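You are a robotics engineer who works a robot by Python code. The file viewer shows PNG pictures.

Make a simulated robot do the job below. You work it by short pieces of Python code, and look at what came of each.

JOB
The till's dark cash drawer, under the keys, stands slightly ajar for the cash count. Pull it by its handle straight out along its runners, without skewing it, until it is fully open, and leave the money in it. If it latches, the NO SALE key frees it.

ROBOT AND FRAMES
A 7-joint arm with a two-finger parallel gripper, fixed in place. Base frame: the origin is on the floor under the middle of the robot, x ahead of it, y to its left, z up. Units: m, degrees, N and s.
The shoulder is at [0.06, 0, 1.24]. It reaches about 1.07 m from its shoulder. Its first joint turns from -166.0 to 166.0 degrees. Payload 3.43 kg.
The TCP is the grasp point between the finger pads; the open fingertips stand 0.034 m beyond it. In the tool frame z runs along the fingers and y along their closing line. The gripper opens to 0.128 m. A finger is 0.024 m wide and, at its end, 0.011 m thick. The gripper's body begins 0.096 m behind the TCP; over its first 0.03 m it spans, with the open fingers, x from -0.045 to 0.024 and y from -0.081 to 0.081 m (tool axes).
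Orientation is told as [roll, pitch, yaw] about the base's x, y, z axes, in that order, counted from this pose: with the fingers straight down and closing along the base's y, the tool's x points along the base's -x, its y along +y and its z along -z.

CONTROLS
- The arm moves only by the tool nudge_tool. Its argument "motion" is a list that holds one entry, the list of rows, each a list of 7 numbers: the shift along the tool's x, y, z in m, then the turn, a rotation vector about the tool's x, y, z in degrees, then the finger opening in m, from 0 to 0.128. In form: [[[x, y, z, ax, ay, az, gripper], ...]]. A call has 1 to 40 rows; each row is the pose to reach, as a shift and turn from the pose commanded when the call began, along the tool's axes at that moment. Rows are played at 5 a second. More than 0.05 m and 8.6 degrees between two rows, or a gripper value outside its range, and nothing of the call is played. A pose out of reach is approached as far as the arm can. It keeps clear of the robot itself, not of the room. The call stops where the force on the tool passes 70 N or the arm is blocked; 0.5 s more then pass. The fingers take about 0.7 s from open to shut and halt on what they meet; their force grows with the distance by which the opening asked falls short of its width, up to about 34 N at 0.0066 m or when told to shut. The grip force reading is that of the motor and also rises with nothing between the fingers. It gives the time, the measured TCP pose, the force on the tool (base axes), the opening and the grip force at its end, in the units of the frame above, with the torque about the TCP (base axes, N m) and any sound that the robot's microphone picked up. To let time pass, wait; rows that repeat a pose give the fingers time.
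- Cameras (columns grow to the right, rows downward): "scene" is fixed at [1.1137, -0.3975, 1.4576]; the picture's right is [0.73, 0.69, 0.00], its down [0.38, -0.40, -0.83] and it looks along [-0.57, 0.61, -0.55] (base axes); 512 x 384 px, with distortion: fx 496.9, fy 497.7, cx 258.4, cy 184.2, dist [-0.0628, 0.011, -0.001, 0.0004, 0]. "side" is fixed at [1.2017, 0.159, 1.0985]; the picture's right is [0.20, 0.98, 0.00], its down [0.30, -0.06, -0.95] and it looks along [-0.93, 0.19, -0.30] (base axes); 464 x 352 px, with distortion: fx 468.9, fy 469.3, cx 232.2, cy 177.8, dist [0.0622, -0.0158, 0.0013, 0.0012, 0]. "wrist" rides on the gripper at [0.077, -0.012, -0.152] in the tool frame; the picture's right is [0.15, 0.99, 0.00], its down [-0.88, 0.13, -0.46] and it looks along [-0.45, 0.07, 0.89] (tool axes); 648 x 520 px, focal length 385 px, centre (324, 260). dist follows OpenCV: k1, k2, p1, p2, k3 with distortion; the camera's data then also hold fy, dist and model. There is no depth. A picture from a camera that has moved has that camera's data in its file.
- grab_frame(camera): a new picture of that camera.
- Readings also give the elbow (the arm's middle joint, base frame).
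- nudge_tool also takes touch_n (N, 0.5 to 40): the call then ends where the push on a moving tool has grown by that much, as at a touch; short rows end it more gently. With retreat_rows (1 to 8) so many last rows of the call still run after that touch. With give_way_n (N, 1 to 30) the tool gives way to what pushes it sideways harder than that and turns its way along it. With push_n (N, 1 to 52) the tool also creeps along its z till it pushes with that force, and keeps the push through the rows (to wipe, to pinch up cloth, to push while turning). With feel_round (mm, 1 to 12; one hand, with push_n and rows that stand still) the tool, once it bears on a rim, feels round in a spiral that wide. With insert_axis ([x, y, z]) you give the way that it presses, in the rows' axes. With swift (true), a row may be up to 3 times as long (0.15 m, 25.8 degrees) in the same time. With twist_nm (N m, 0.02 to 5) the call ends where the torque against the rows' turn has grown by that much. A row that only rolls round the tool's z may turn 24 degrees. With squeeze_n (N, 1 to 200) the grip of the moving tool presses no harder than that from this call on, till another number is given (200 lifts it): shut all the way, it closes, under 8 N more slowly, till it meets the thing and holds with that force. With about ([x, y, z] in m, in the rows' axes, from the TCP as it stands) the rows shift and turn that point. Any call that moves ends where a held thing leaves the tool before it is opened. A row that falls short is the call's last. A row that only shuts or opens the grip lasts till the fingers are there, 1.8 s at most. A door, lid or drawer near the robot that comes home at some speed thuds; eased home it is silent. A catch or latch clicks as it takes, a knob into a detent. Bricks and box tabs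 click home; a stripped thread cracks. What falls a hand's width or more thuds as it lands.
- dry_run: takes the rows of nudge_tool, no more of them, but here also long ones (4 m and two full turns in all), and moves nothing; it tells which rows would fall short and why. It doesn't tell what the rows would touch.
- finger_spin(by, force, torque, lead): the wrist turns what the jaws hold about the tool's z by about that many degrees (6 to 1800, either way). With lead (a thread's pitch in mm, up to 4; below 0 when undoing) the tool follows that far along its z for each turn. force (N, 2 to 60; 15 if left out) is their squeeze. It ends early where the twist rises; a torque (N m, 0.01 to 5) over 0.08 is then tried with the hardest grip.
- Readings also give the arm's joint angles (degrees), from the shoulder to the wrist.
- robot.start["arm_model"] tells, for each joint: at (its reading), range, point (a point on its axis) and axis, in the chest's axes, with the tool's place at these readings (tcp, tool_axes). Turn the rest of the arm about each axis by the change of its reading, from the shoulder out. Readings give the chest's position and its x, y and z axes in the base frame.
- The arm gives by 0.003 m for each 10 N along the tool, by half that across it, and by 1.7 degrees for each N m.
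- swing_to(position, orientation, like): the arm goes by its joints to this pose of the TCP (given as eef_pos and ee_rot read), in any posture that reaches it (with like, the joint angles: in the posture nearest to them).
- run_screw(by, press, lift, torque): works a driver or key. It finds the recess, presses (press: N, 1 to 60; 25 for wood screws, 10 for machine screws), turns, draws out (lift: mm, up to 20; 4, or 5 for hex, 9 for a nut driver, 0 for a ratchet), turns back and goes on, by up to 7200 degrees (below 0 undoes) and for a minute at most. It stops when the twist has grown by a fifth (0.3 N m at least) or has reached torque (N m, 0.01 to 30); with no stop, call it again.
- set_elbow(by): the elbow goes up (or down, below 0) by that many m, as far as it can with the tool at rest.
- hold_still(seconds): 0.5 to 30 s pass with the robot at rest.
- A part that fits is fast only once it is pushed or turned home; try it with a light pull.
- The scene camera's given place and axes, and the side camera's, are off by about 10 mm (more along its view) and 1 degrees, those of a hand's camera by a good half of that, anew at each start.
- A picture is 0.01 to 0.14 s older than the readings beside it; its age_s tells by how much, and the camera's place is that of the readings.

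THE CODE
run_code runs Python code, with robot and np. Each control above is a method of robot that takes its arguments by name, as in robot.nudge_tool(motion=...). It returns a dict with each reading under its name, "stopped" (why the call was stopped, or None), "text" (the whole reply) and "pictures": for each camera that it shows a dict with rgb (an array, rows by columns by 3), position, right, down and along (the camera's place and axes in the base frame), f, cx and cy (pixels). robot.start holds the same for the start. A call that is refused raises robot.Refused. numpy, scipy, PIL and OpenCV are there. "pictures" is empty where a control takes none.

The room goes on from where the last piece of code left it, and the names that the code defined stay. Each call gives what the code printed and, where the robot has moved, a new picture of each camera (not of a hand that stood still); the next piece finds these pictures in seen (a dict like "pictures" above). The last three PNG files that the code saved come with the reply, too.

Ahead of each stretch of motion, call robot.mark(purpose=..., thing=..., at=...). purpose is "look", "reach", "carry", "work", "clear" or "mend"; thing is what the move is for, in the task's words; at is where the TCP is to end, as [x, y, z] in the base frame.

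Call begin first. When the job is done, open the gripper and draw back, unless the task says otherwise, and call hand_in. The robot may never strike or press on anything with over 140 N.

Request:
begin()

```text
The code runs in /workdir/runs/start0.
clock: 0.0
eef_pos: [0.6652, 0.3924, 1.0122]
ee_rot: [0.1, 0.0, -0.1]
force: [0.3, 1.0, 0.2]
ft_torque: [-0.02, 0.01, -0.02]
gripper_width: 0.1279
grasp_force: 0.1
joint angles: [-0.5, 95.1, -94.7, 69.3, 96.4, -87.4, 69.5]
elbow: [0.4929, 0.0434, 1.2765]
chest position: [0.0606, 0.0001, 1.2397]
chest axes: [[1.0, 0.0, 0.0], [0.0, 1.0, 0.0], [0.0, 0.0, 1.0]]
at 0 s; pictures: scene, wrist, side
```

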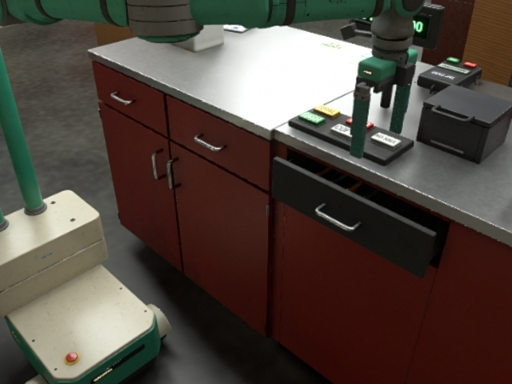

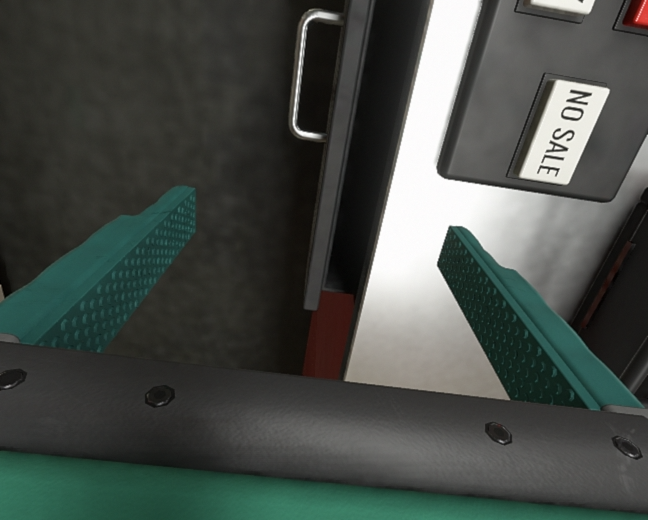

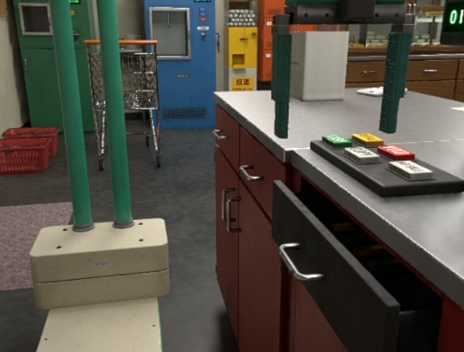

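```python
from PIL import Image
import cv2
S=robot.start
print(S.keys())
print(S['text'])
print(S['arm_model'])
for k,p in S['pictures'].items():
    print(k,{a:b for a,b in p.items() if a!='rgb'})
    im=Image.fromarray(p['rgb']); im.resize((im.width*3,im.height*3),Image.LANCZOS).save(f'{k}0.png')
```

```text
dict_keys(['stopped', 'text', 'clock', 'eef_pos', 'ee_rot', 'force', 'ft_torque', 'gripper_width', 'grasp_force', 'joint angles', 'elbow', 'chest position', 'chest axes', 'pictures', 'arm_model'])
clock: 0.0
eef_pos: [0.6652, 0.3924, 1.0122]
ee_rot: [0.1, 0.0, -0.1]
force: [0.3, 1.0, 0.2]
ft_torque: [-0.02, 0.01, -0.02]
gripper_width: 0.1279
grasp_force: 0.1
joint angles: [-0.5, 95.1, -94.7, 69.3, 96.4, -87.4, 69.5]
elbow: [0.4929, 0.0434, 1.2765]
chest position: [0.0606, 0.0001, 1.2397]
chest axes: [[1.0, 0.0, 0.0], [0.0, 1.0, 0.0], [0.0, 0.0, 1.0]]
{'at': [-0.48, 95.11, -94.66, 69.33, 96.42, -87.45, 69.53], 'range': [[-164.0, 164.0], [-84.0, 124.0], [-147.0, 147.0], [2.0, 147.0], [-164.0, 164.0], [-115.0, 115.0], [-172.0, 172.0]], 'point': [[0.0, -0.0001, 0.1002], [0.0, -0.0001, 0.0002], [0.1299, 0.001, 0.0118], [0.4329, 0.044, 0.0355], [0.5139, 0.1454, 0.0346], [0.6058, 0.3906, 0.023], [0.6058, 0.3906, -0.047]], 'axis': [[0.0, 0.0, -1.0], [0.0084, -1.0, 0.0], [0.996, 0.0083, 0.089], [-0.0894, 0.0805, 0.9927], [0.3505, 0.9355, -0.0443], [0.9364, -0.3508, 0.0001], [0.0001, 0.0002, -1.0]], 'slides': [False, False, False, False, False, False, False], 'tcp': [0.6058, 0.3906, -0.228], 'tool_axes': [[-1.0, 0.0011, -0.0001], [0.0011, 1.0, 0.0002], [0.0001, 0.0002, -1.0]]}
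scene {'position': array([ 1.1137, -0.3975,  1.4576]), 'right': array([0.726 , 0.6877, 0.    ]), 'down': array([ 0.3795, -0.4006, -0.834 ]), 'along': array([-0.5735,  0.6055, -0.5518]), 'f': 496.9, 'cx': 258.4, 'cy': 184.2, 'fy': 497.7, 'dist': array([-0.0628,  0.011 , -0.001 ,  0.0004,  0.    ]), 'model': 'radial', 'age_s': 0.034}
wrist {'position': array([0.5893, 0.3793, 1.1652]), 'right': array([-0.1448,  0.9895,  0.0012]), 'down': array([0.8803, 0.1283, 0.4567]), 'along': array([ 0.4518,  0.0672, -0.8896]), 'f': 385.3, 'cx': 324.0, 'cy': 260.0, 'age_s': 0.043}
side {'position': array([1.2017, 0.159 , 1.0985]), 'right': array([0.1959, 0.9806, 0.    ]), 'down': array([ 0.296 , -0.0591, -0.9534]), 'along': array([-0.9349,  0.1867, -0.3018]), 'f': 468.9, 'cx': 232.2, 'cy': 177.8, 'fy': 469.3, 'dist': array([ 0.0622, -0.0158,  0.0013,  0.0012,  0.    ]), 'model': 'radial', 'age_s': 0.018}
at 0 s; pictures: scene0.png, wrist0.png, side0.png
```

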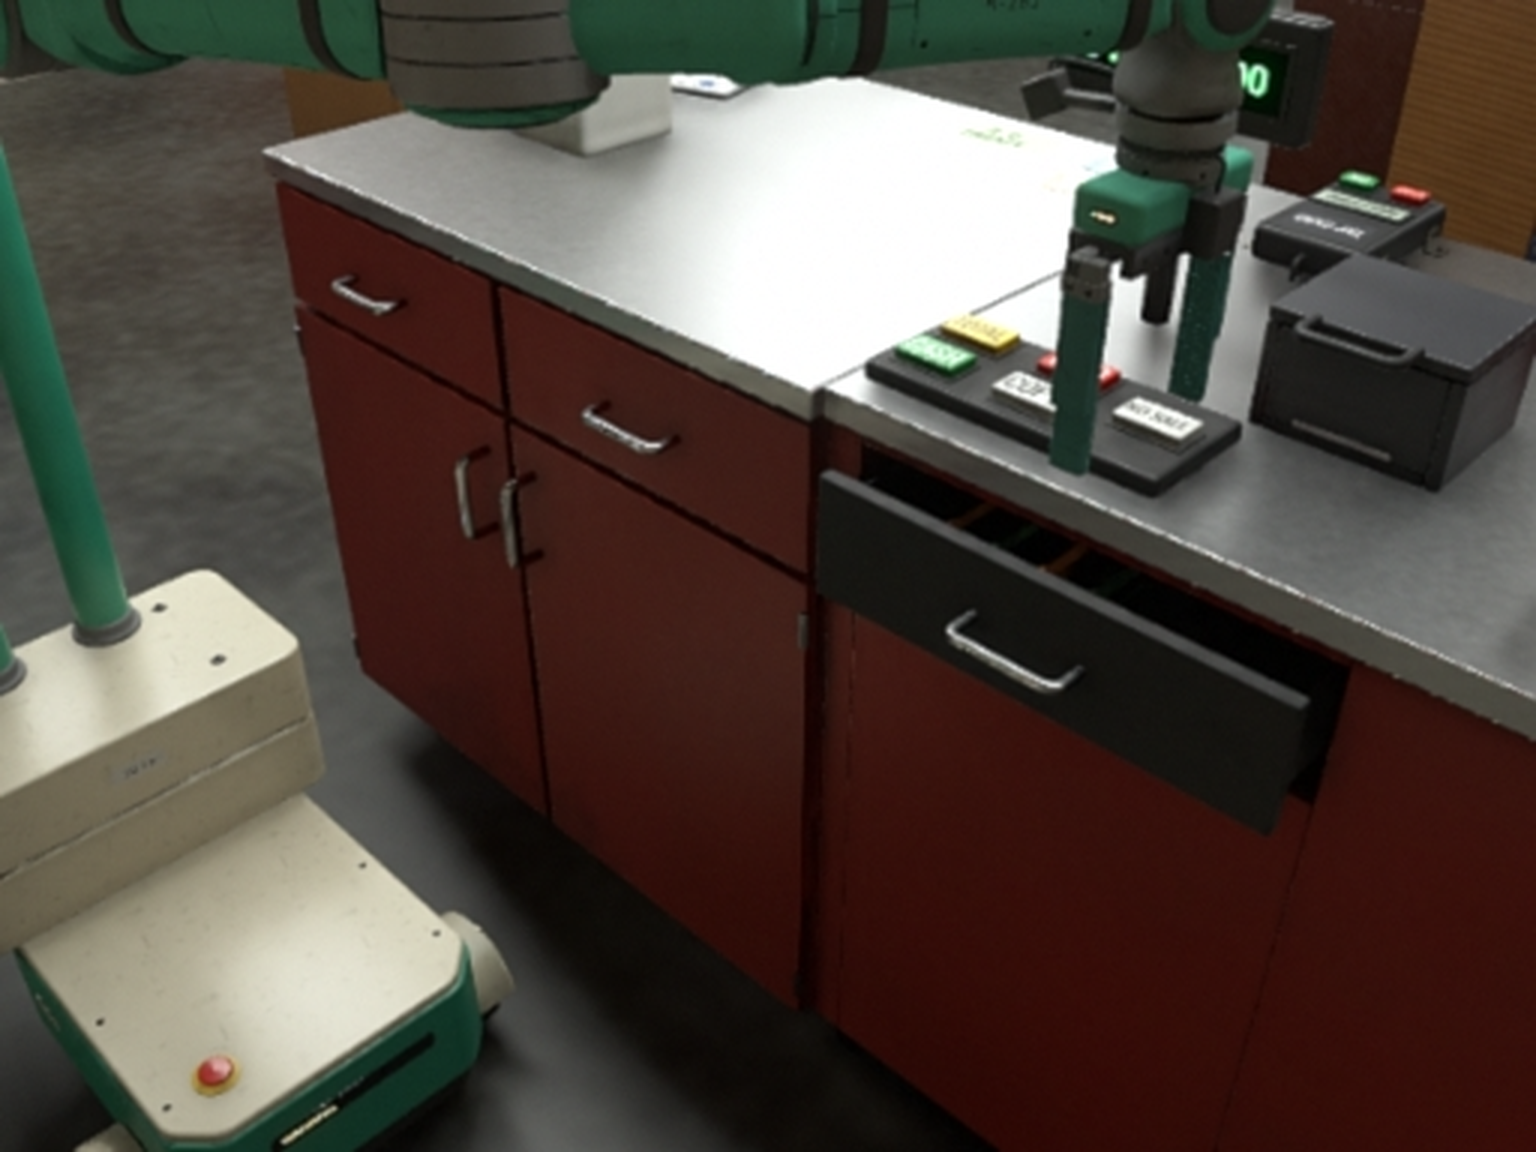

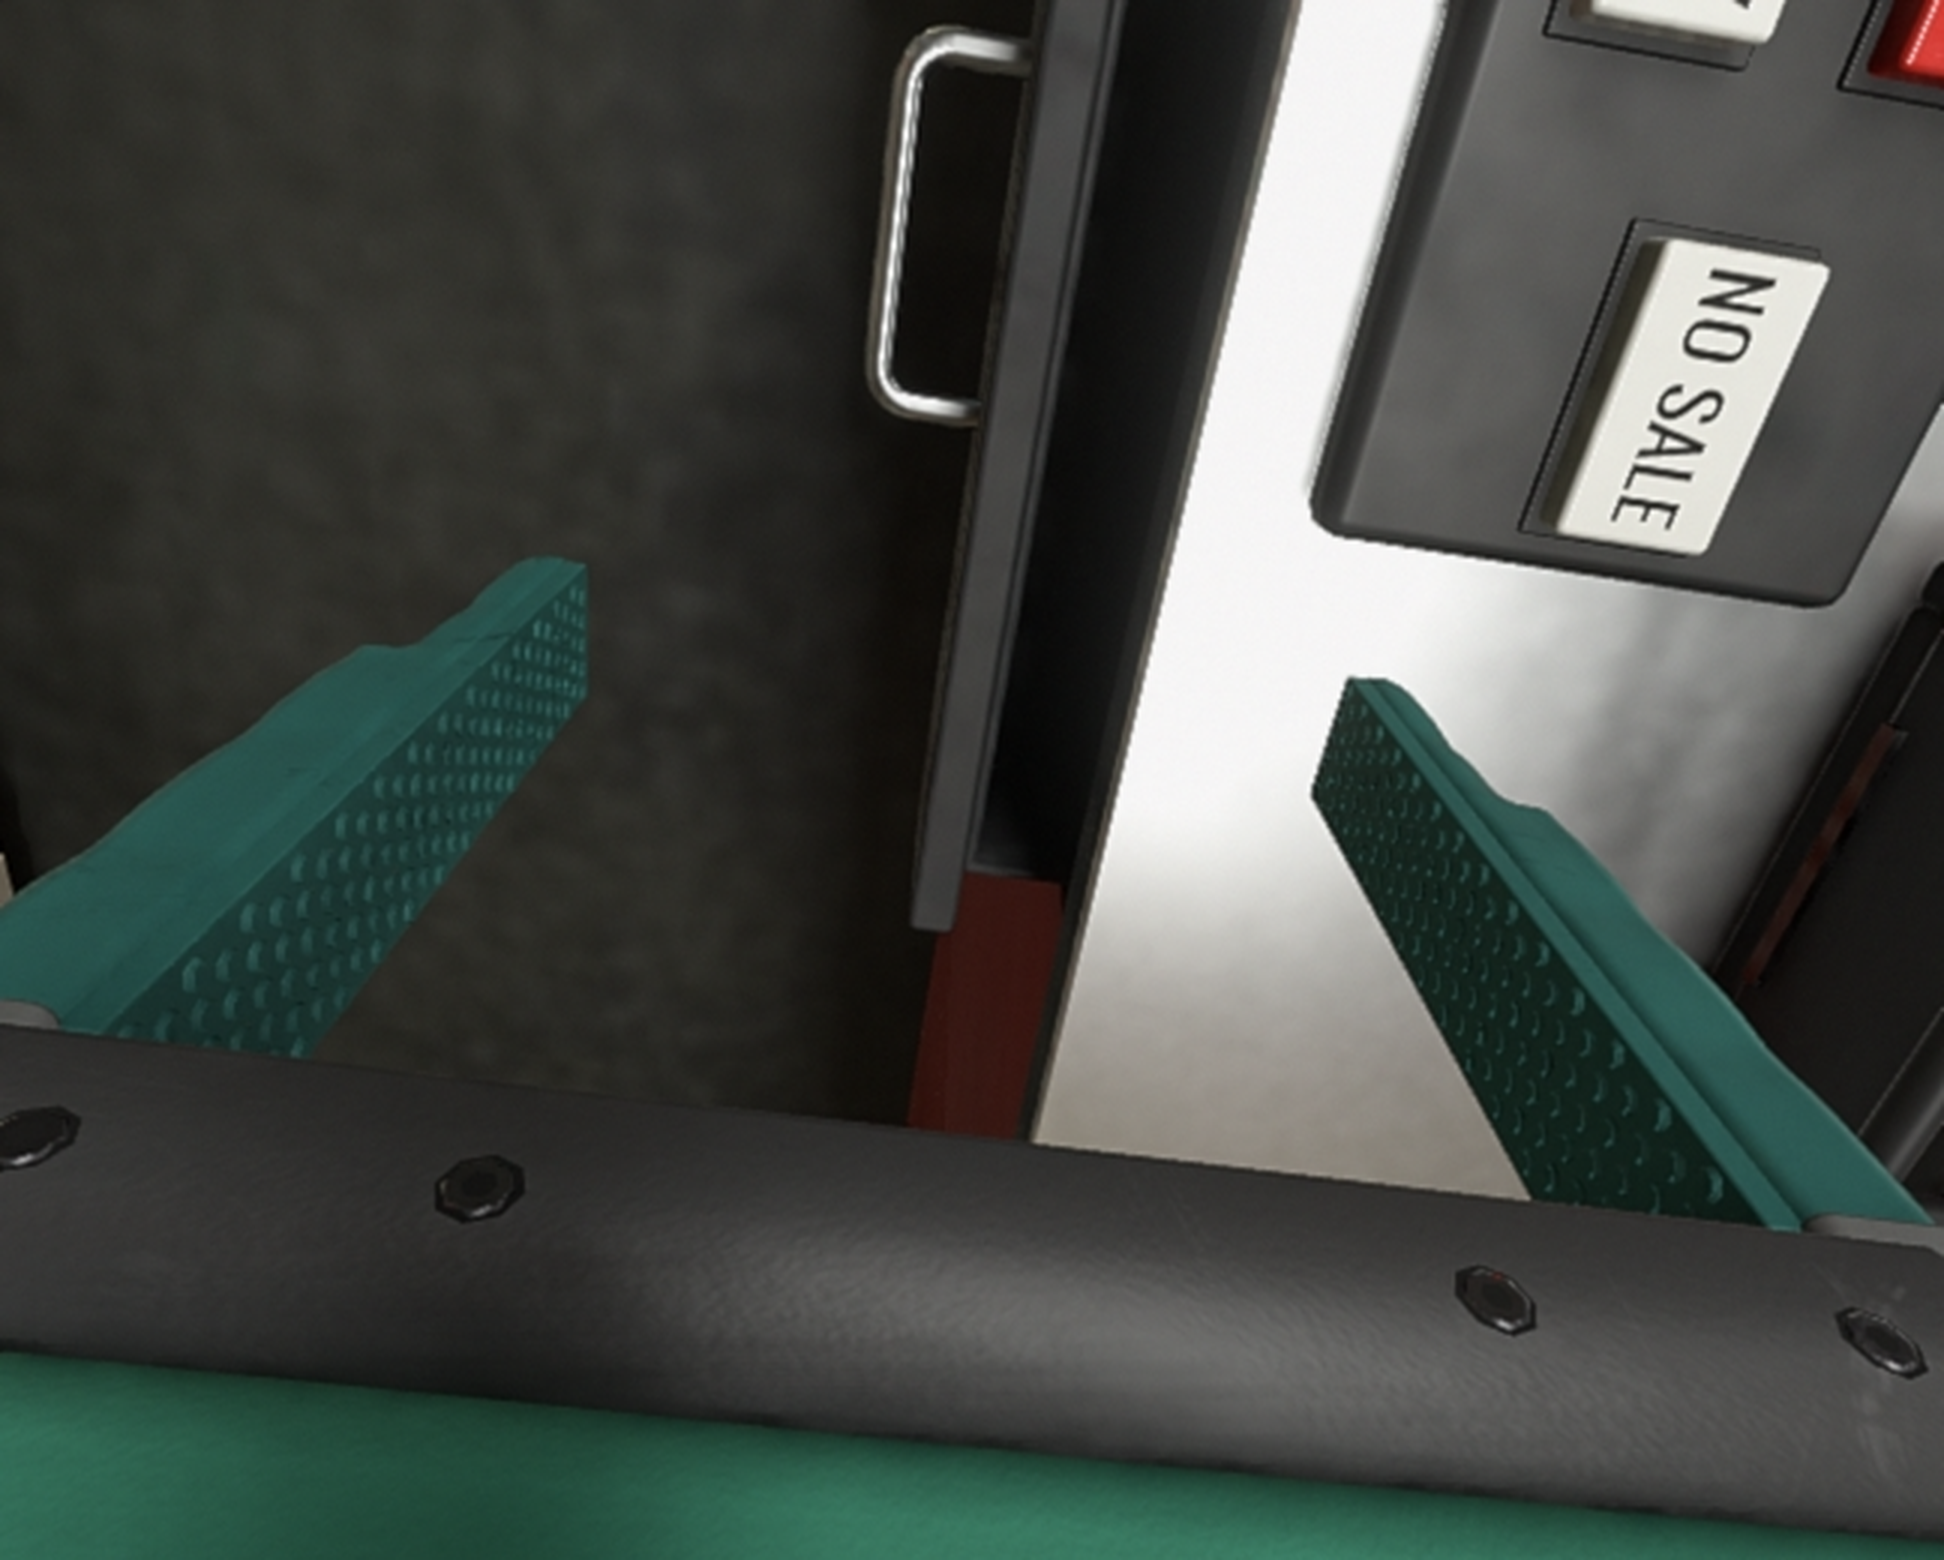

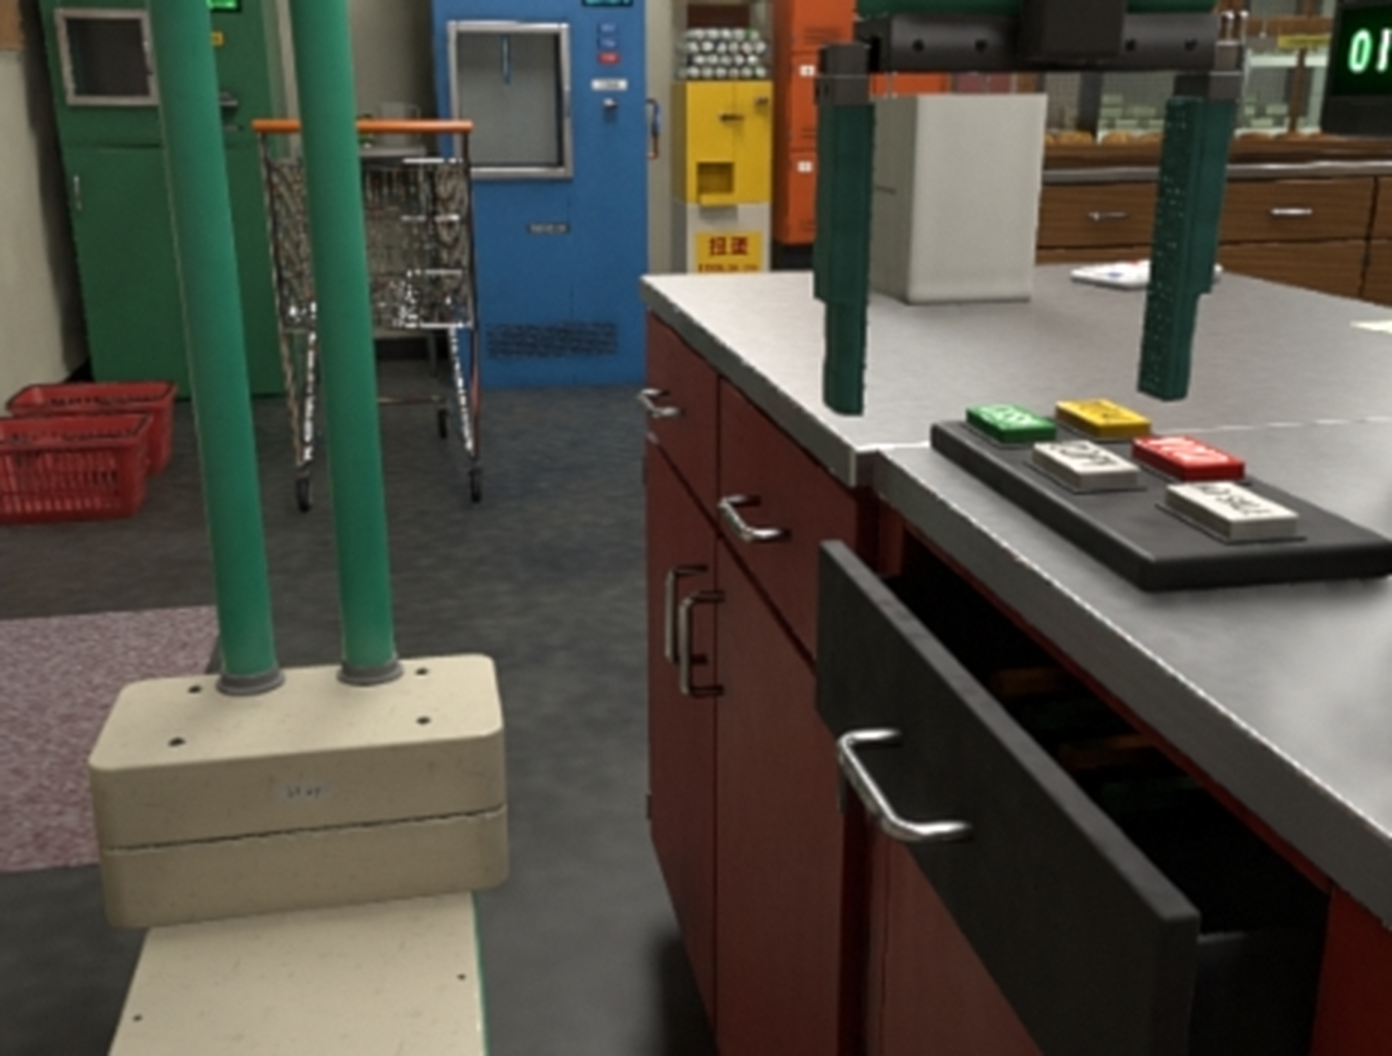

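```python
P0=S['pictures']
def ray(p,u,v):
    K=np.array([[p['f'],0,p['cx']],[0,p.get('fy',p['f']),p['cy']],[0,0,1.]])
    d=p.get('dist',np.zeros(5))
    x,y=cv2.undistortPoints(np.array([[[u,v]]],float),K,np.array(d,float))[0,0]
    r=p['right']*x+p['down']*y+p['along']
    return np.array(p['position']),r/np.linalg.norm(r)
def proj(p,X):
    X=np.array(X,float)-p['position']
    c=np.array([X@p['right'],X@p['down'],X@p['along']])
    K=np.array([[p['f'],0,p['cx']],[0,p.get('fy',p['f']),p['cy']],[0,0,1.]])
    return cv2.projectPoints(c.reshape(1,3),np.zeros(3),np.zeros(3),K,np.array(p.get('dist',np.zeros(5)),float))[0].ravel()
def tri(rs):
    A=np.zeros((3,3));b=np.zeros(3)
    for o,d in rs:
        M=np.eye(3)-np.outer(d,d);A+=M;b+=M@o
    X=np.linalg.solve(A,b)
    return X,[np.linalg.norm(np.cross(X-o,d)) for o,d in rs]
def z3(u,v): return ((u+.5)/3-.5,(v+.5)/3-.5)
np.set_printoptions(precision=4,suppress=True)
pts={'postL':dict(scene=(972,613),side=(897,736),wrist=(1030,57)),
'postR':dict(scene=(1078,671),side=(967,829),wrist=(977,413)),
'cornerL':dict(scene=(951,634),side=(845,744),wrist=(920,52)),
'cornerR':dict(scene=(1045,687),side=(897,831),wrist=(887,395)),
'frontTopR_out':dict(scene=(1297,712),side=(1163,922),wrist=(912,926)),
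'frontTopR_in':dict(scene=(1310,701),side=(1198,917),wrist=(953,930)),
'frontTopL_out':dict(scene=(822,474),side=(820,543)),
'nosale_a':dict(scene=(1183,437),side=(1233,521),wrist=(1558,528)),
'nosale_b':dict(scene=(1203,421),side=(1298,514),wrist=(1706,554)),
'nosale_c':dict(scene=(1137,397),side=(1232,481),wrist=(1830,264)),
'nosale_d':dict(scene=(1114,411),side=(1168,487),wrist=(1665,238)),
'tipL':dict(scene=(1072,470),side=(845,412)),
'tipR':dict(scene=(1186,397),side=(1163,396)),
}
for n,o in pts.items():
    X,e=tri([ray(P0[k],*z3(*v)) for k,v in o.items()]);print(n,X,np.array(e))
    if len(o)==3:
        for a,b in [('scene','side'),('scene','wrist'),('side','wrist')]:
            print('    ',a,b,tri([ray(P0[k],*z3(*o[k])) for k in (a,b)])[0])
def crop(p,box,s,name,gamma=1):
    a=(255*(p['rgb']/255.)**gamma).astype(np.uint8)
    im=Image.fromarray(a).crop(box); im.resize((im.width*s,im.height*s),Image.BICUBIC).save(name)
crop(P0['scene'],(260,90,470,290),6,'a.png',.6)
crop(P0['side'],(255,110,464,352),6,'b.png',.6)
```

```text
postL [0.5619 0.3948 0.7733] [0.0104 0.0018 0.009 ]
     scene side [0.58   0.3865 0.7835]
     scene wrist [0.5617 0.3963 0.7709]
     side wrist [0.5544 0.3935 0.7713]
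postR [0.6623 0.3937 0.7713] [0.0109 0.0041 0.0084]
     scene side [0.6805 0.3831 0.7847]
     scene wrist [0.663  0.3961 0.7648]
     side wrist [0.6551 0.3927 0.7719]
cornerL [0.5655 0.364  0.7725] [0.0104 0.0018 0.0095]
     scene side [0.5824 0.3577 0.7816]
     scene wrist [0.5653 0.3646 0.7697]
     side wrist [0.5581 0.3627 0.7716]
cornerR [0.6582 0.3619 0.7718] [0.0079 0.0037 0.0054]
     scene side [0.6717 0.354  0.7819]
     scene wrist [0.6588 0.3639 0.7664]
     side wrist [0.653  0.3613 0.773 ]
frontTopR_out [0.83   0.3937 0.8264] [0.0107 0.0069 0.0074]
     scene side [0.8465 0.3783 0.8435]
     scene wrist [0.834  0.3967 0.8181]
     side wrist [0.8209 0.3935 0.8283]
frontTopR_in [0.8302 0.4079 0.8268] [0.0122 0.0075 0.008 ]
     scene side [0.8495 0.3886 0.847 ]
     scene wrist [0.8346 0.4124 0.818 ]
     side wrist [0.8202 0.4074 0.8282]
frontTopL_out [0.4159 0.3929 0.8363] [0.0019 0.0019]
nosale_a [0.6469 0.5235 0.9085] [0.0143 0.0059 0.0096]
     scene side [0.6715 0.503  0.9222]
     scene wrist [0.6474 0.5331 0.9004]
     side wrist [0.6382 0.5212 0.9072]
nosale_b [0.6462 0.5567 0.9097] [0.0132 0.0065 0.008 ]
     scene side [0.67   0.5344 0.923 ]
     scene wrist [0.6465 0.5694 0.8997]
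     side wrist [0.6382 0.5544 0.9091]
nosale_c [0.5866 0.5575 0.9093] [0.0131 0.0044 0.0095]
     scene side [0.6103 0.5389 0.9208]
     scene wrist [0.5846 0.5687 0.8999]
     side wrist [0.5782 0.5561 0.9079]
nosale_d [0.5871 0.5227 0.9093] [0.0133 0.004  0.0099]
     scene side [0.6098 0.5068 0.92  ]
     scene wrist [0.5862 0.5297 0.9037]
     side wrist [0.5785 0.5214 0.9069]
tipL [0.6904 0.3202 0.9811] [0.0021 0.0021]
tipR [0.6941 0.4512 0.9836] [0.0034 0.0034]
at 0 s; pictures: a.png, b.png
```

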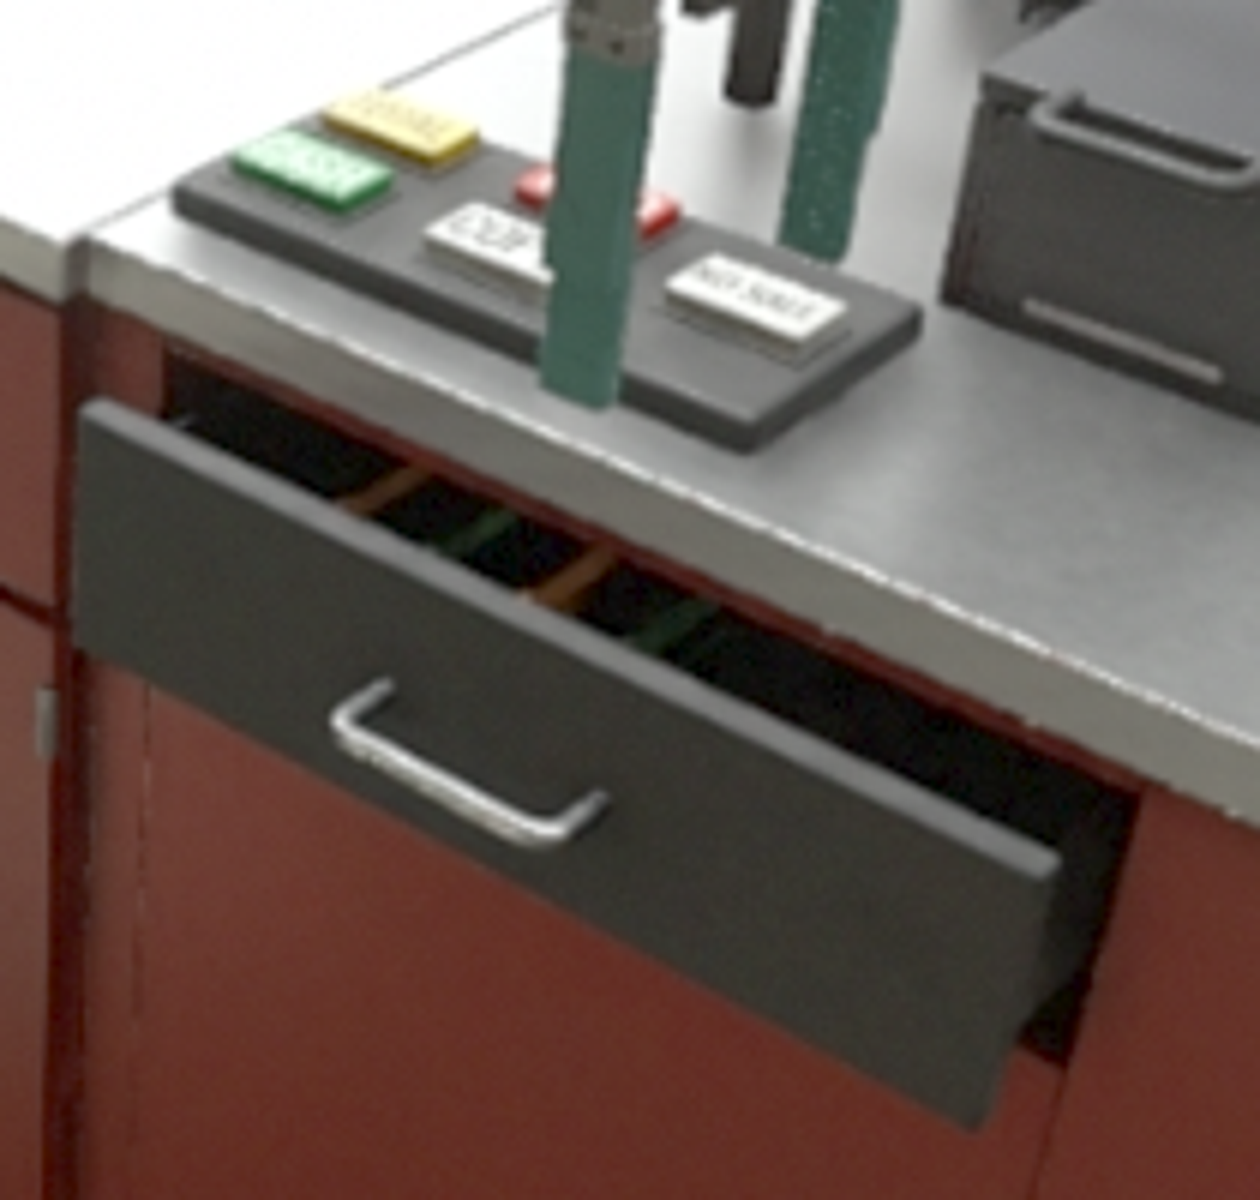

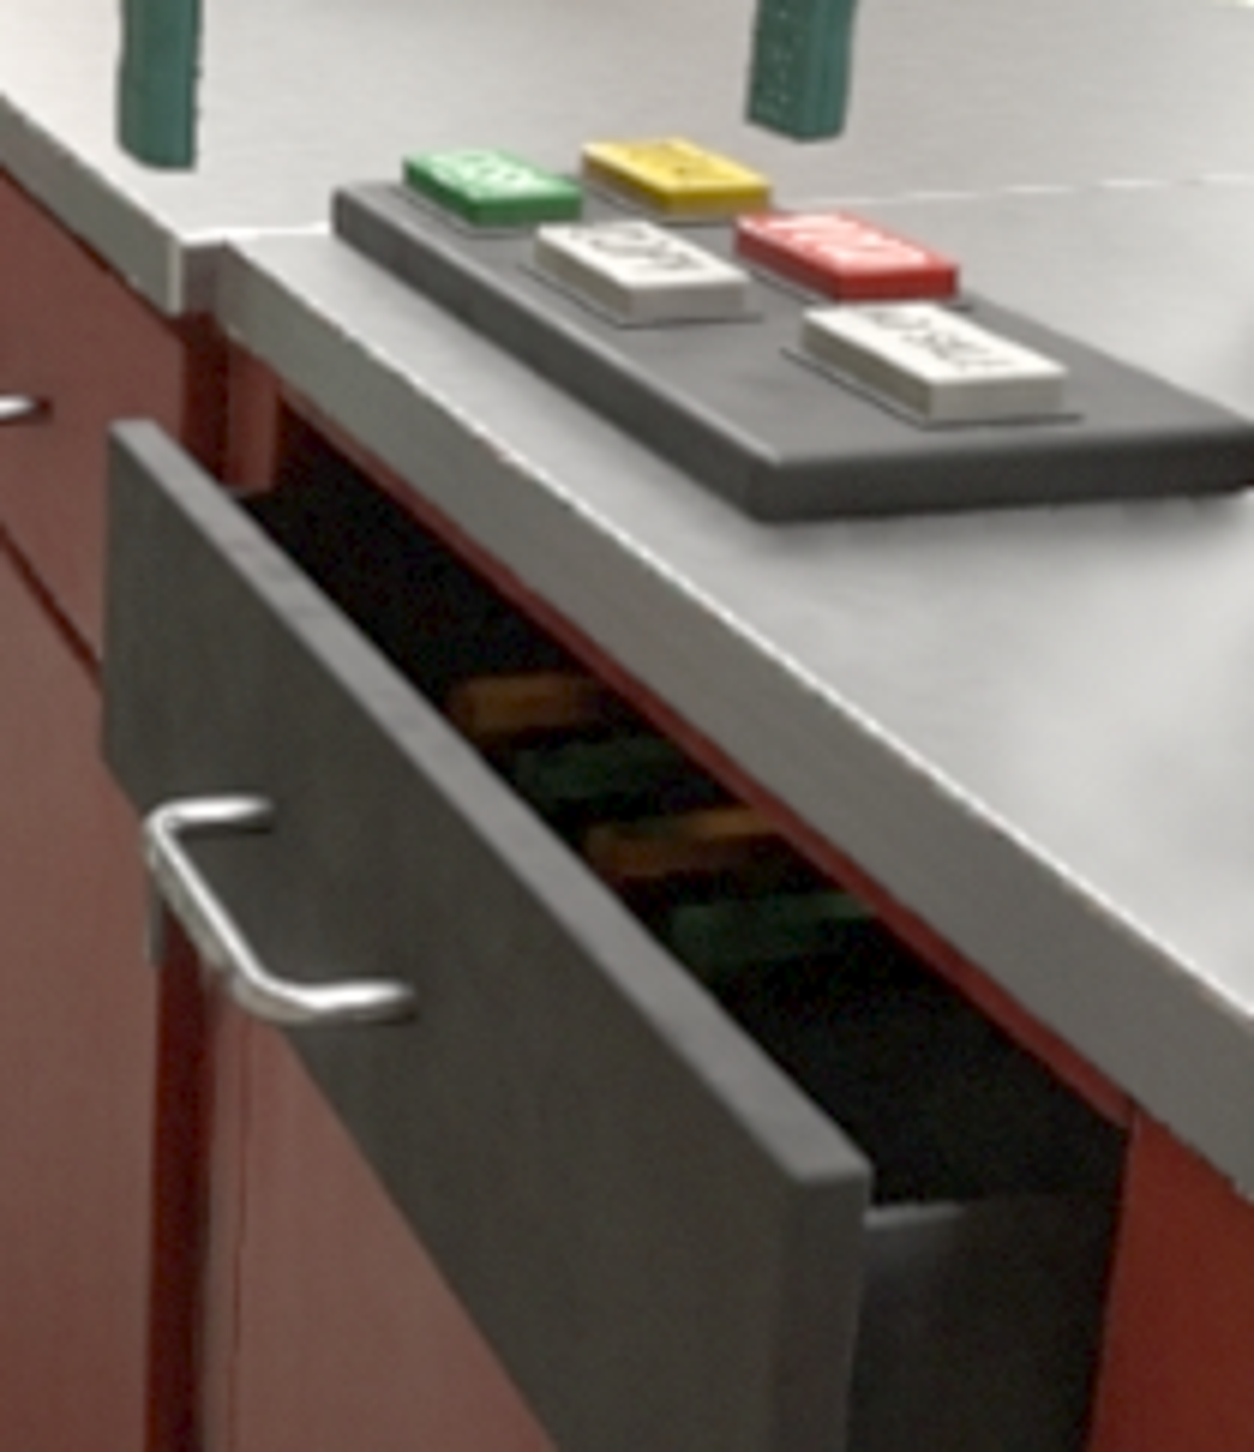

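```python
from scipy.optimize import least_squares
from scipy.spatial.transform import Rotation as Rot
def za(u,v): return (260+(u+.5)/6-.5,90+(v+.5)/6-.5)
def zb(u,v): return (255+(u+.5)/6-.5,110+(v+.5)/6-.5)
T=np.array(S['eef_pos'])
def ft(dx,dy): return T+np.array([dx,dy,-.034])
known=[('wrist',z3(586,565),ft(-.012,-.064)),('wrist',z3(586,692),ft(.012,-.064)),('wrist',z3(1348,680),ft(-.012,.064)),('wrist',z3(1312,795),ft(.012,.064)),
('scene',za(542,385),ft(-.012,-.075)),('scene',za(600,408),ft(.012,-.075)),('scene',za(620,400),ft(.012,-.064)),
('scene',za(782,243),ft(-.012,.064)),('scene',za(828,264),ft(.012,.064)),('scene',za(848,255),ft(.012,.075)),
('side',zb(143,166),ft(.012,-.075)),('side',zb(195,168),ft(.012,-.064)),('side',zb(120,150),ft(-.012,-.075)),
('side',zb(748,123),ft(-.012,.064)),('side',zb(795,140),ft(.012,.064)),('side',zb(843,136),ft(.012,.075))]
for k,uv,X in known: print(k,np.array(uv),proj(P0[k],X))
obs={n:{k:z3(*v) for k,v in o.items()} for n,o in pts.items() if not n.startswith('tip')}
obs['postL'].update(scene=za(388,686),side=zb(265,813))
obs['postR'].update(scene=za(602,799),side=zb(408,998))
obs['frontTopR_out'].update(scene=za(1036,882),side=zb(797,1183))
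obs['frontTopR_in'].update(scene=za(1060,860),side=zb(868,1173))
obs['frontTopL_out'].update(scene=za(82,408),side=zb(110,424))
obs['nosale_a'].update(scene=za(797,337),side=zb(932,383))
obs['nosale_b'].update(scene=za(848,304),side=zb(1066,371))
obs['nosale_c'].update(scene=za(713,254),side=zb(935,304))
obs['nosale_d'].update(scene=za(665,284),side=zb(803,312))
obs['openTR']=dict(scene=za(1142,795),side=zb(1130,1120))
obs['cntL']=dict(scene=za(88,238),side=zb(230,243))
obs['cntLL']=dict(scene=z3(265,153),side=z3(641,277))
obs['frontBotL']=dict(scene=za(76,645),side=zb(104,762))
names=list(obs); cams=['scene','side','wrist']
def adj(p,x):
    q=dict(p);R=Rot.from_rotvec(x[3:]).as_matrix()
    q['position']=p['position']+x[:3]
    for a in('right','down','along'):q[a]=R@p[a]
    return q
X0=np.array([tri([ray(P0[k],*v) for k,v in obs[n].items()])[0] for n in names])
def res(x):
    C={k:adj(P0[k],x[6*i:6*i+6]) for i,k in enumerate(cams)}
    X=dict(zip(names,x[18:].reshape(-1,3)));r=[]
    for i,k in enumerate(cams):
        s=.55 if k=='wrist' else 1
        r+=list(x[6*i:6*i+3]/(.008*s))+list(x[6*i+3:6*i+6]/(np.radians(.7)*s))
    for k,uv,Y in known: r+=list((proj(C[k],Y)-uv)/(2 if k=='wrist' else .8))
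    for n in names:
        for k,uv in obs[n].items(): r+=list((proj(C[k],X[n])-uv)/(1.5 if 'corner' in n else .7))
    for a,b in [('postL','postR'),('cornerL','cornerR'),('postL','cornerL'),('frontTopR_out','frontTopL_out'),('nosale_a','nosale_c'),('nosale_b','nosale_d'),('cntL','cntLL')]:
        r.append((X[a][2]-X[b][2])/.001)
    r+=list((X['frontBotL']-X['frontTopL_out'])[:2]/.001)
    return np.array(r)
sol=least_squares(res,np.r_[np.zeros(18),X0.ravel()],x_scale=.01)
print(sol.cost,len(sol.fun));print(sol.x[:18].reshape(3,6))
XX=dict(zip(names,sol.x[18:].reshape(-1,3)))
for n in names: print(n,XX[n])
CAL={k:sol.x[6*i:6*i+6] for i,k in enumerate(cams)}
```

```text
wrist [195. 188.] [203.7872 188.3211]
wrist [195.     230.3333] [203.612  232.3262]
wrist [449.     226.3333] [452.4549 222.9712]
wrist [437.     264.6667] [439.523 263.406]
scene [349.9167 153.75  ] [339.5696 152.4919]
scene [359.5833 157.5833] [349.8345 156.8142]
scene [362.9167 156.25  ] [353.1113 154.7155]
scene [389.9167 130.0833] [378.1148 128.6929]
scene [397.5833 133.5833] [388.0022 132.3513]
scene [400.9167 132.0833] [390.7462 130.5911]
side [278.4167 137.25  ] [276.5782 135.6489]
side [287.0833 137.5833] [285.502  135.2469]
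side [274.5833 134.5833] [271.0408 131.5197]
side [379.25   130.0833] [376.0617 126.8837]
side [387.0833 132.9167] [385.5292 130.6579]
side [395.0833 132.25  ] [393.8346 130.2708]
26.418162585436214 139
[[-0.0125  0.0075 -0.0096  0.0055 -0.0037  0.0175]
 [ 0.0068 -0.0012  0.006  -0.0013 -0.0029  0.0074]
 [ 0.0004  0.0032 -0.0026 -0.0031  0.0003  0.005 ]]
postL [0.554  0.3929 0.7716]
postR [0.6542 0.393  0.7716]
cornerL [0.5576 0.3616 0.7715]
cornerR [0.6518 0.3615 0.7716]
frontTopR_out [0.8191 0.3954 0.8274]
frontTopR_in [0.8186 0.4095 0.8276]
frontTopL_out [0.3884 0.3945 0.8275]
nosale_a [0.6363 0.5198 0.9096]
nosale_b [0.6367 0.5538 0.9107]
nosale_c [0.5775 0.5536 0.9097]
nosale_d [0.5779 0.5185 0.9104]
openTR [0.8268 0.4513 0.8383]
cntL [0.3436 0.4458 0.8725]
cntLL [-0.5485  0.423   0.8727]
frontBotL [0.3885 0.3947 0.7101]
at 0 s; pictures: none, as the robot has not moved
```

```python
C0={k:adj(P0[k],CAL[k]) for k in cams}
def onz(p,uv,z):
    o,d=ray(p,*uv);return o+d*(z-o[2])/d[2]
for uv in [(1300,2),(1036,1140)]: print('counter edge',onz(C0['wrist'],z3(*uv),.875))
for uv in [(1046,2),(912,926)]: print('front top outer',onz(C0['wrist'],z3(*uv),.8275))
for uv in [(893,100),(925,100),(868,350),(897,350)]: print('bar',onz(C0['wrist'],z3(*uv),.7716))
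R_ref=np.diag([-1.,1,-1])
def Rof(rpy): return Rot.from_euler('xyz',rpy,degrees=True).as_matrix()@R_ref
cmdP=np.array(S['eef_pos']);cmdR=Rof(S['ee_rot'])
def rows_for(path):
    return [[*map(float,cmdR.T@(np.array(p)-cmdP)),0.,0.,0.,float(g)] for p,g in path]
print(robot.dry_run(motion=[rows_for([([.604,.354,.87],.032),([.604,.354,.785],.032),([.604,.2,.785],.01),([.604,.0,.785],.01),([.604,.0,.95],.03)])])['text'])
```

```text
counter edge [0.5455 0.444  0.875 ]
counter edge [0.865  0.4449 0.875 ]
front top outer [0.5474 0.3934 0.8275]
front top outer [0.8189 0.3952 0.8275]
bar [0.5706 0.3553 0.7716]
bar [0.5692 0.3645 0.7716]
bar [0.6402 0.3556 0.7716]
bar [0.6388 0.3647 0.7716]
every row is in reach
at 0 s; pictures: scene, wrist, side
```

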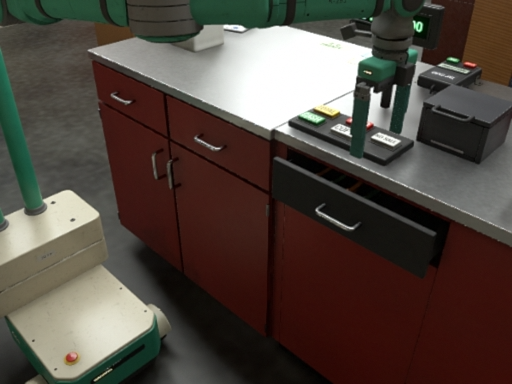

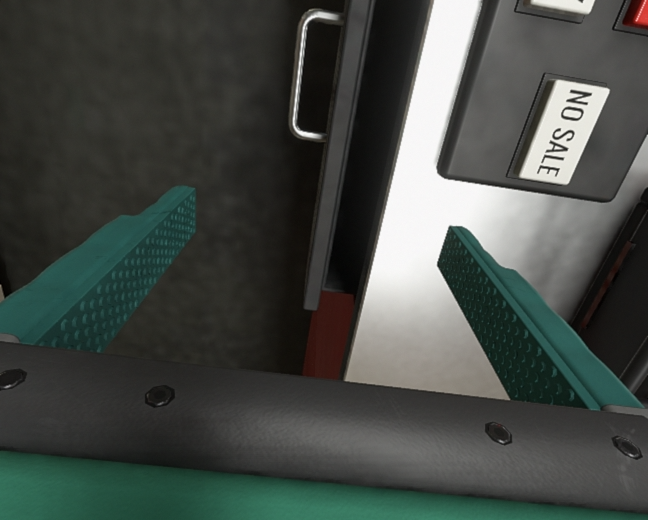

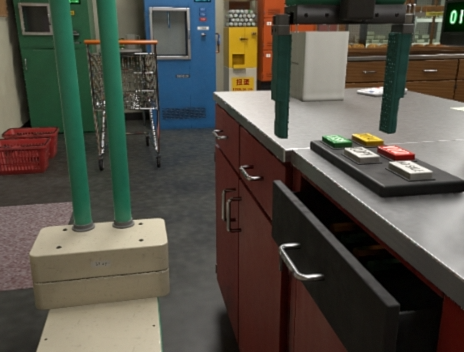

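```python
def ss(t): t=np.clip(t,0,1);return t*t*(3-2*t)
def go(path,**kw):
    global cmdP
    r=robot.nudge_tool(motion=[rows_for(path)],**kw)
    cmdP=np.array(r['eef_pos']) if r['stopped'] else np.array(path[-1][0],float)
    print(r['text']);return r
A=cmdP.copy();B=np.array([.604,.358,.865])
N=9;path=[]
for i in range(1,N+1):
    t=i/N;p=A.copy()
    p[:2]+= (B-A)[:2]*ss(t/.8);p[2]+=(B-A)[2]*ss(t)
    path.append((p,.128+(.026-.128)*min(1,i/4)))
robot.mark(purpose='reach',thing="cash drawer's handle",at=[.604,.358,.785])
r=go(path)
for k in cams:
    p=r['pictures'].get(k)
    if p is not None and k=='wrist': crop(p,(200,60,480,340),4,'a.png',.7)
```

```text
clock: 2.3
eef_pos: [0.6034, 0.3562, 0.8658]
ee_rot: [0.0, 0.0, -0.1]
force: [-0.5, 0.2, -0.1]
ft_torque: [0.0, 0.01, -0.02]
gripper_width: 0.0258
grasp_force: 0.1
joint angles: [5.8, 86.1, -102.3, 84.4, 87.2, -77.5, 79.4]
elbow: [0.4969, -0.0036, 1.2024]
joints allow a turn about the tool's z of: [90.0, -250.0]
chest position: [0.0606, 0.0001, 1.2397]
chest axes: [[1.0, 0.0, 0.0], [0.0, 1.0, 0.0], [0.0, 0.0, 1.0]]
at 2 s; pictures: scene, wrist, side
```

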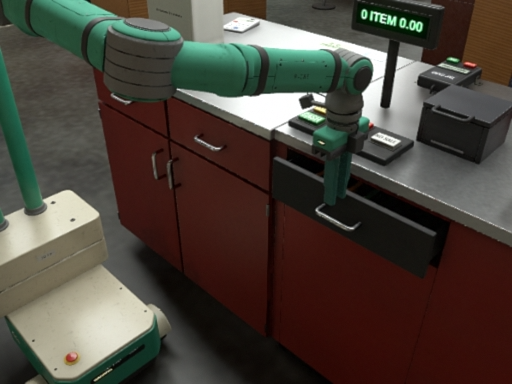

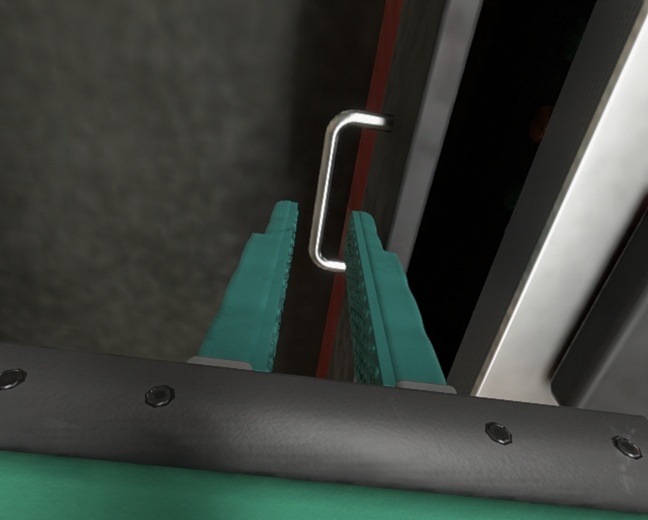

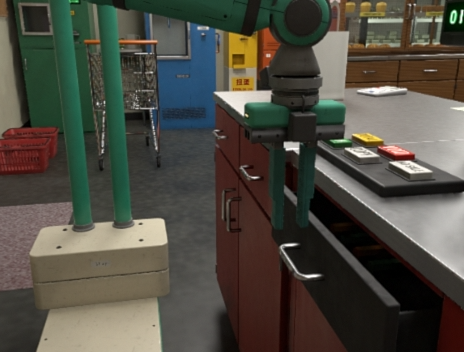

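```python
W=adj(seen['wrist'],CAL['wrist'])
print(seen['wrist']['position'])
T=np.array(r['eef_pos'])
for dy in(-.013,.013): print('tip',proj(W,T+[-.012,dy,-.034]))
for n,uv in [('postL',(389,123)),('cornerL',(337,122)),('cornerR',(318,259))]:
    print(n,tri([ray(W,*uv),ray(C0['wrist'],*obs[n]['wrist'])]),onz(W,uv,.7716))
for uv in [(318,180),(333,180),(311,235),(324,235)]:print('bar',onz(W,uv,.7716))
for uv in [(447,0),(390,245)]:print('front',onz(W,uv,.8275))
s=4;box=(220,80,460,330)
im=np.array(Image.fromarray(seen['wrist']['rgb']).crop(box).resize(((box[2]-box[0])*s,(box[3]-box[1])*s),Image.BICUBIC))
for z,col in[(T[2]-.034,(255,255,0)),(.7716,(255,0,0))]:
  for a,b in[(-.024,-.013),(.013,.024)]:
    q=np.array([(proj(W,[T[0]+dx,T[1]+dy,z])-box[:2]+.5)*s for dx,dy in[(-.012,a),(-.012,b),(.012,b),(.012,a)]]).astype(np.int32)
    cv2.polylines(im,[q],True,col,1)
Image.fromarray(im).save('a.png')
```

```text
[0.5283 0.3453 1.0194]
tip [296.5941 200.714 ]
tip [347.8027 208.1841]
postL (array([0.5544, 0.3922, 0.7691]), [np.float64(0.0010368646085733536), np.float64(0.0010368646085735676)]) [0.5548 0.391  0.7716]
cornerL (array([0.5582, 0.3607, 0.7736]), [np.float64(0.0010814861221021136), np.float64(0.0010814861221020763)]) [0.5589 0.3598 0.7716]
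cornerR (array([0.6536, 0.3624, 0.769 ]), [np.float64(0.0006579714924499606), np.float64(0.0006579714924501083)]) [0.6525 0.3617 0.7716]
bar [0.5959 0.3535 0.7716]
bar [0.5944 0.3631 0.7716]
bar [0.6348 0.3542 0.7716]
bar [0.6335 0.3631 0.7716]
front [0.4985 0.394  0.8275]
front [0.61   0.3959 0.8275]
at 2 s; pictures: a.png
```

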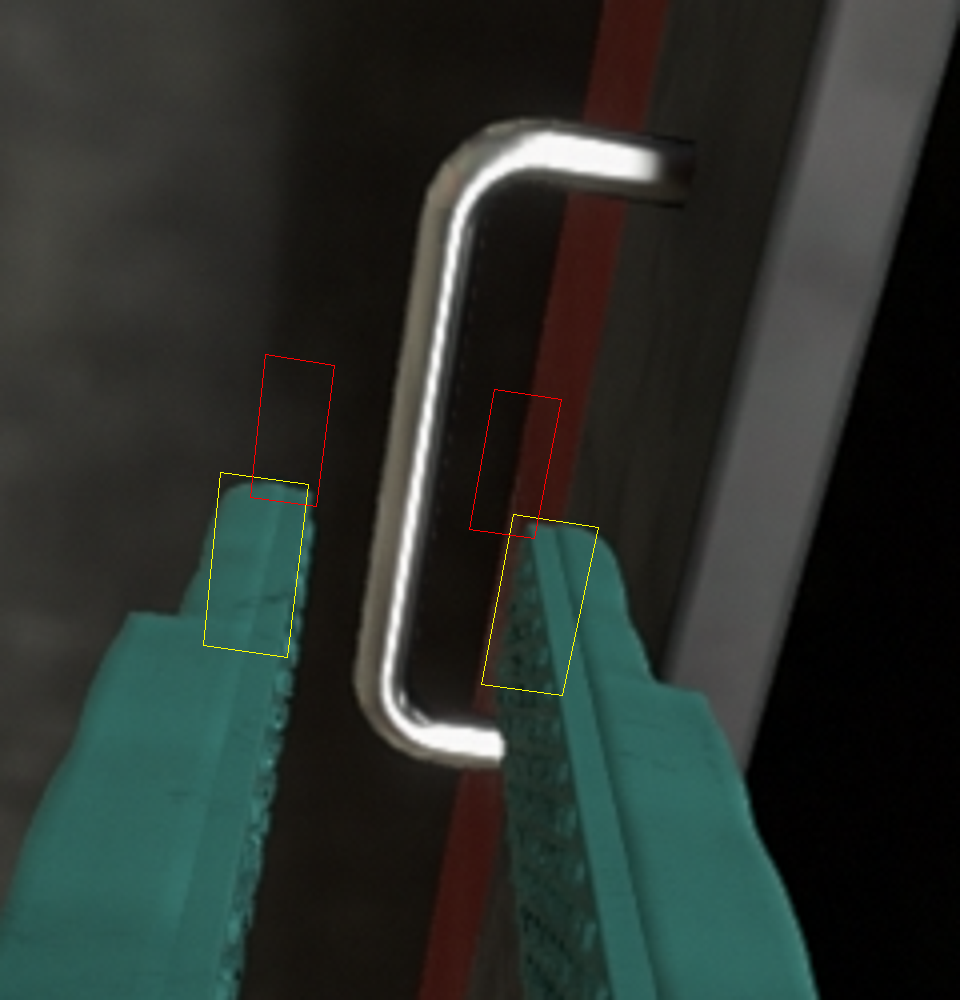

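```python
A=cmdP.copy();B=A+np.array([.0008,.0005,-.085])
N=6
path=[(A+(B-A)*ss(i/N),.026) for i in range(1,N+1)]+[(B,0.0)]
robot.mark(purpose='reach',thing="cash drawer's handle",at=[float(v) for v in B])
r=go(path)
```

```text
clock: 4.4
eef_pos: [0.6059, 0.3564, 0.7774]
ee_rot: [-0.1, -0.1, 0.4]
force: [1.5, 0.6, -0.8]
ft_torque: [-0.04, -0.02, 0.3]
gripper_width: 0.0099
grasp_force: 34.0
joint angles: [4.0, 79.7, -106.2, 79.0, 82.5, -72.5, 77.2]
elbow: [0.4841, 0.0069, 1.1511]
joints allow a turn about the tool's z of: [90.0, -250.0]
chest position: [0.0606, 0.0001, 1.2397]
chest axes: [[1.0, 0.0, 0.0], [0.0, 1.0, -0.0001], [0.0, 0.0001, 1.0]]
at 4 s; pictures: scene, wrist, side
```

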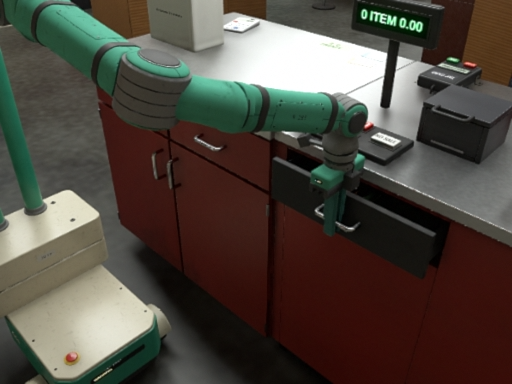

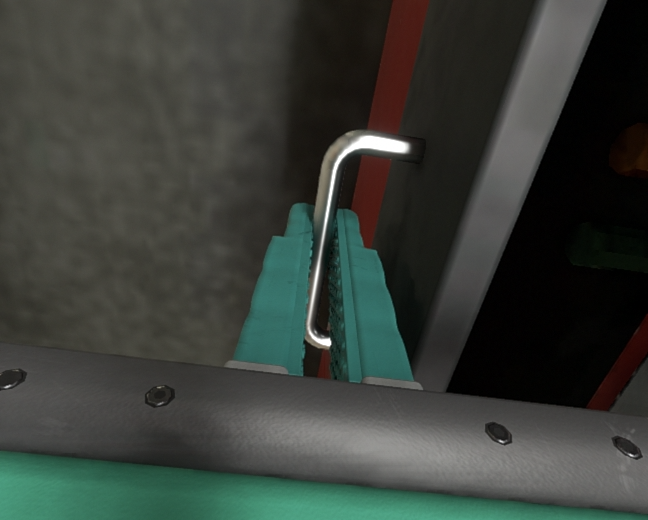

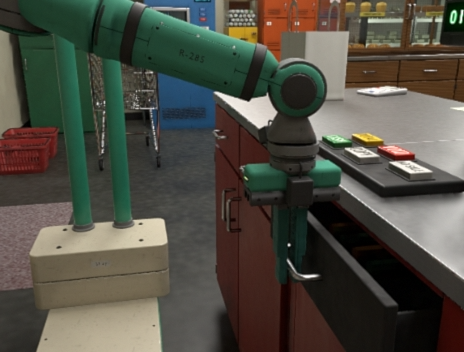

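```python
G0=np.array(r['eef_pos'])
d=np.array([np.sin(np.radians(.7)),-np.cos(np.radians(.7)),0])
A=cmdP.copy();L=.16;N=32
path=[(A+d*L*i/N,0.0) for i in range(1,N+1)]
robot.mark(purpose='work',thing="cash drawer",at=[float(v) for v in G0+d*L])
r=go(path,touch_n=20,give_way_n=4)
print(np.array(r['eef_pos'])-G0)
```

```text
clock: 11.2
eef_pos: [0.6064, 0.198, 0.7789]
ee_rot: [0.1, -0.2, 0.6]
force: [-0.7, 3.0, -0.8]
ft_torque: [-0.08, 0.37, 0.42]
gripper_width: 0.0099
grasp_force: 34.0
joint angles: [24.6, 79.8, -108.2, 94.7, 77.6, -72.9, 73.0]
elbow: [0.4631, -0.1415, 1.15]
joints allow a turn about the tool's z of: [130.0, -240.0]
chest position: [0.0605, 0.0001, 1.2397]
chest axes: [[1.0, 0.0, 0.0001], [0.0, 1.0, -0.0001], [-0.0001, 0.0001, 1.0]]
[ 0.0005 -0.1584  0.0015]
at 11 s; pictures: scene, wrist, side
```

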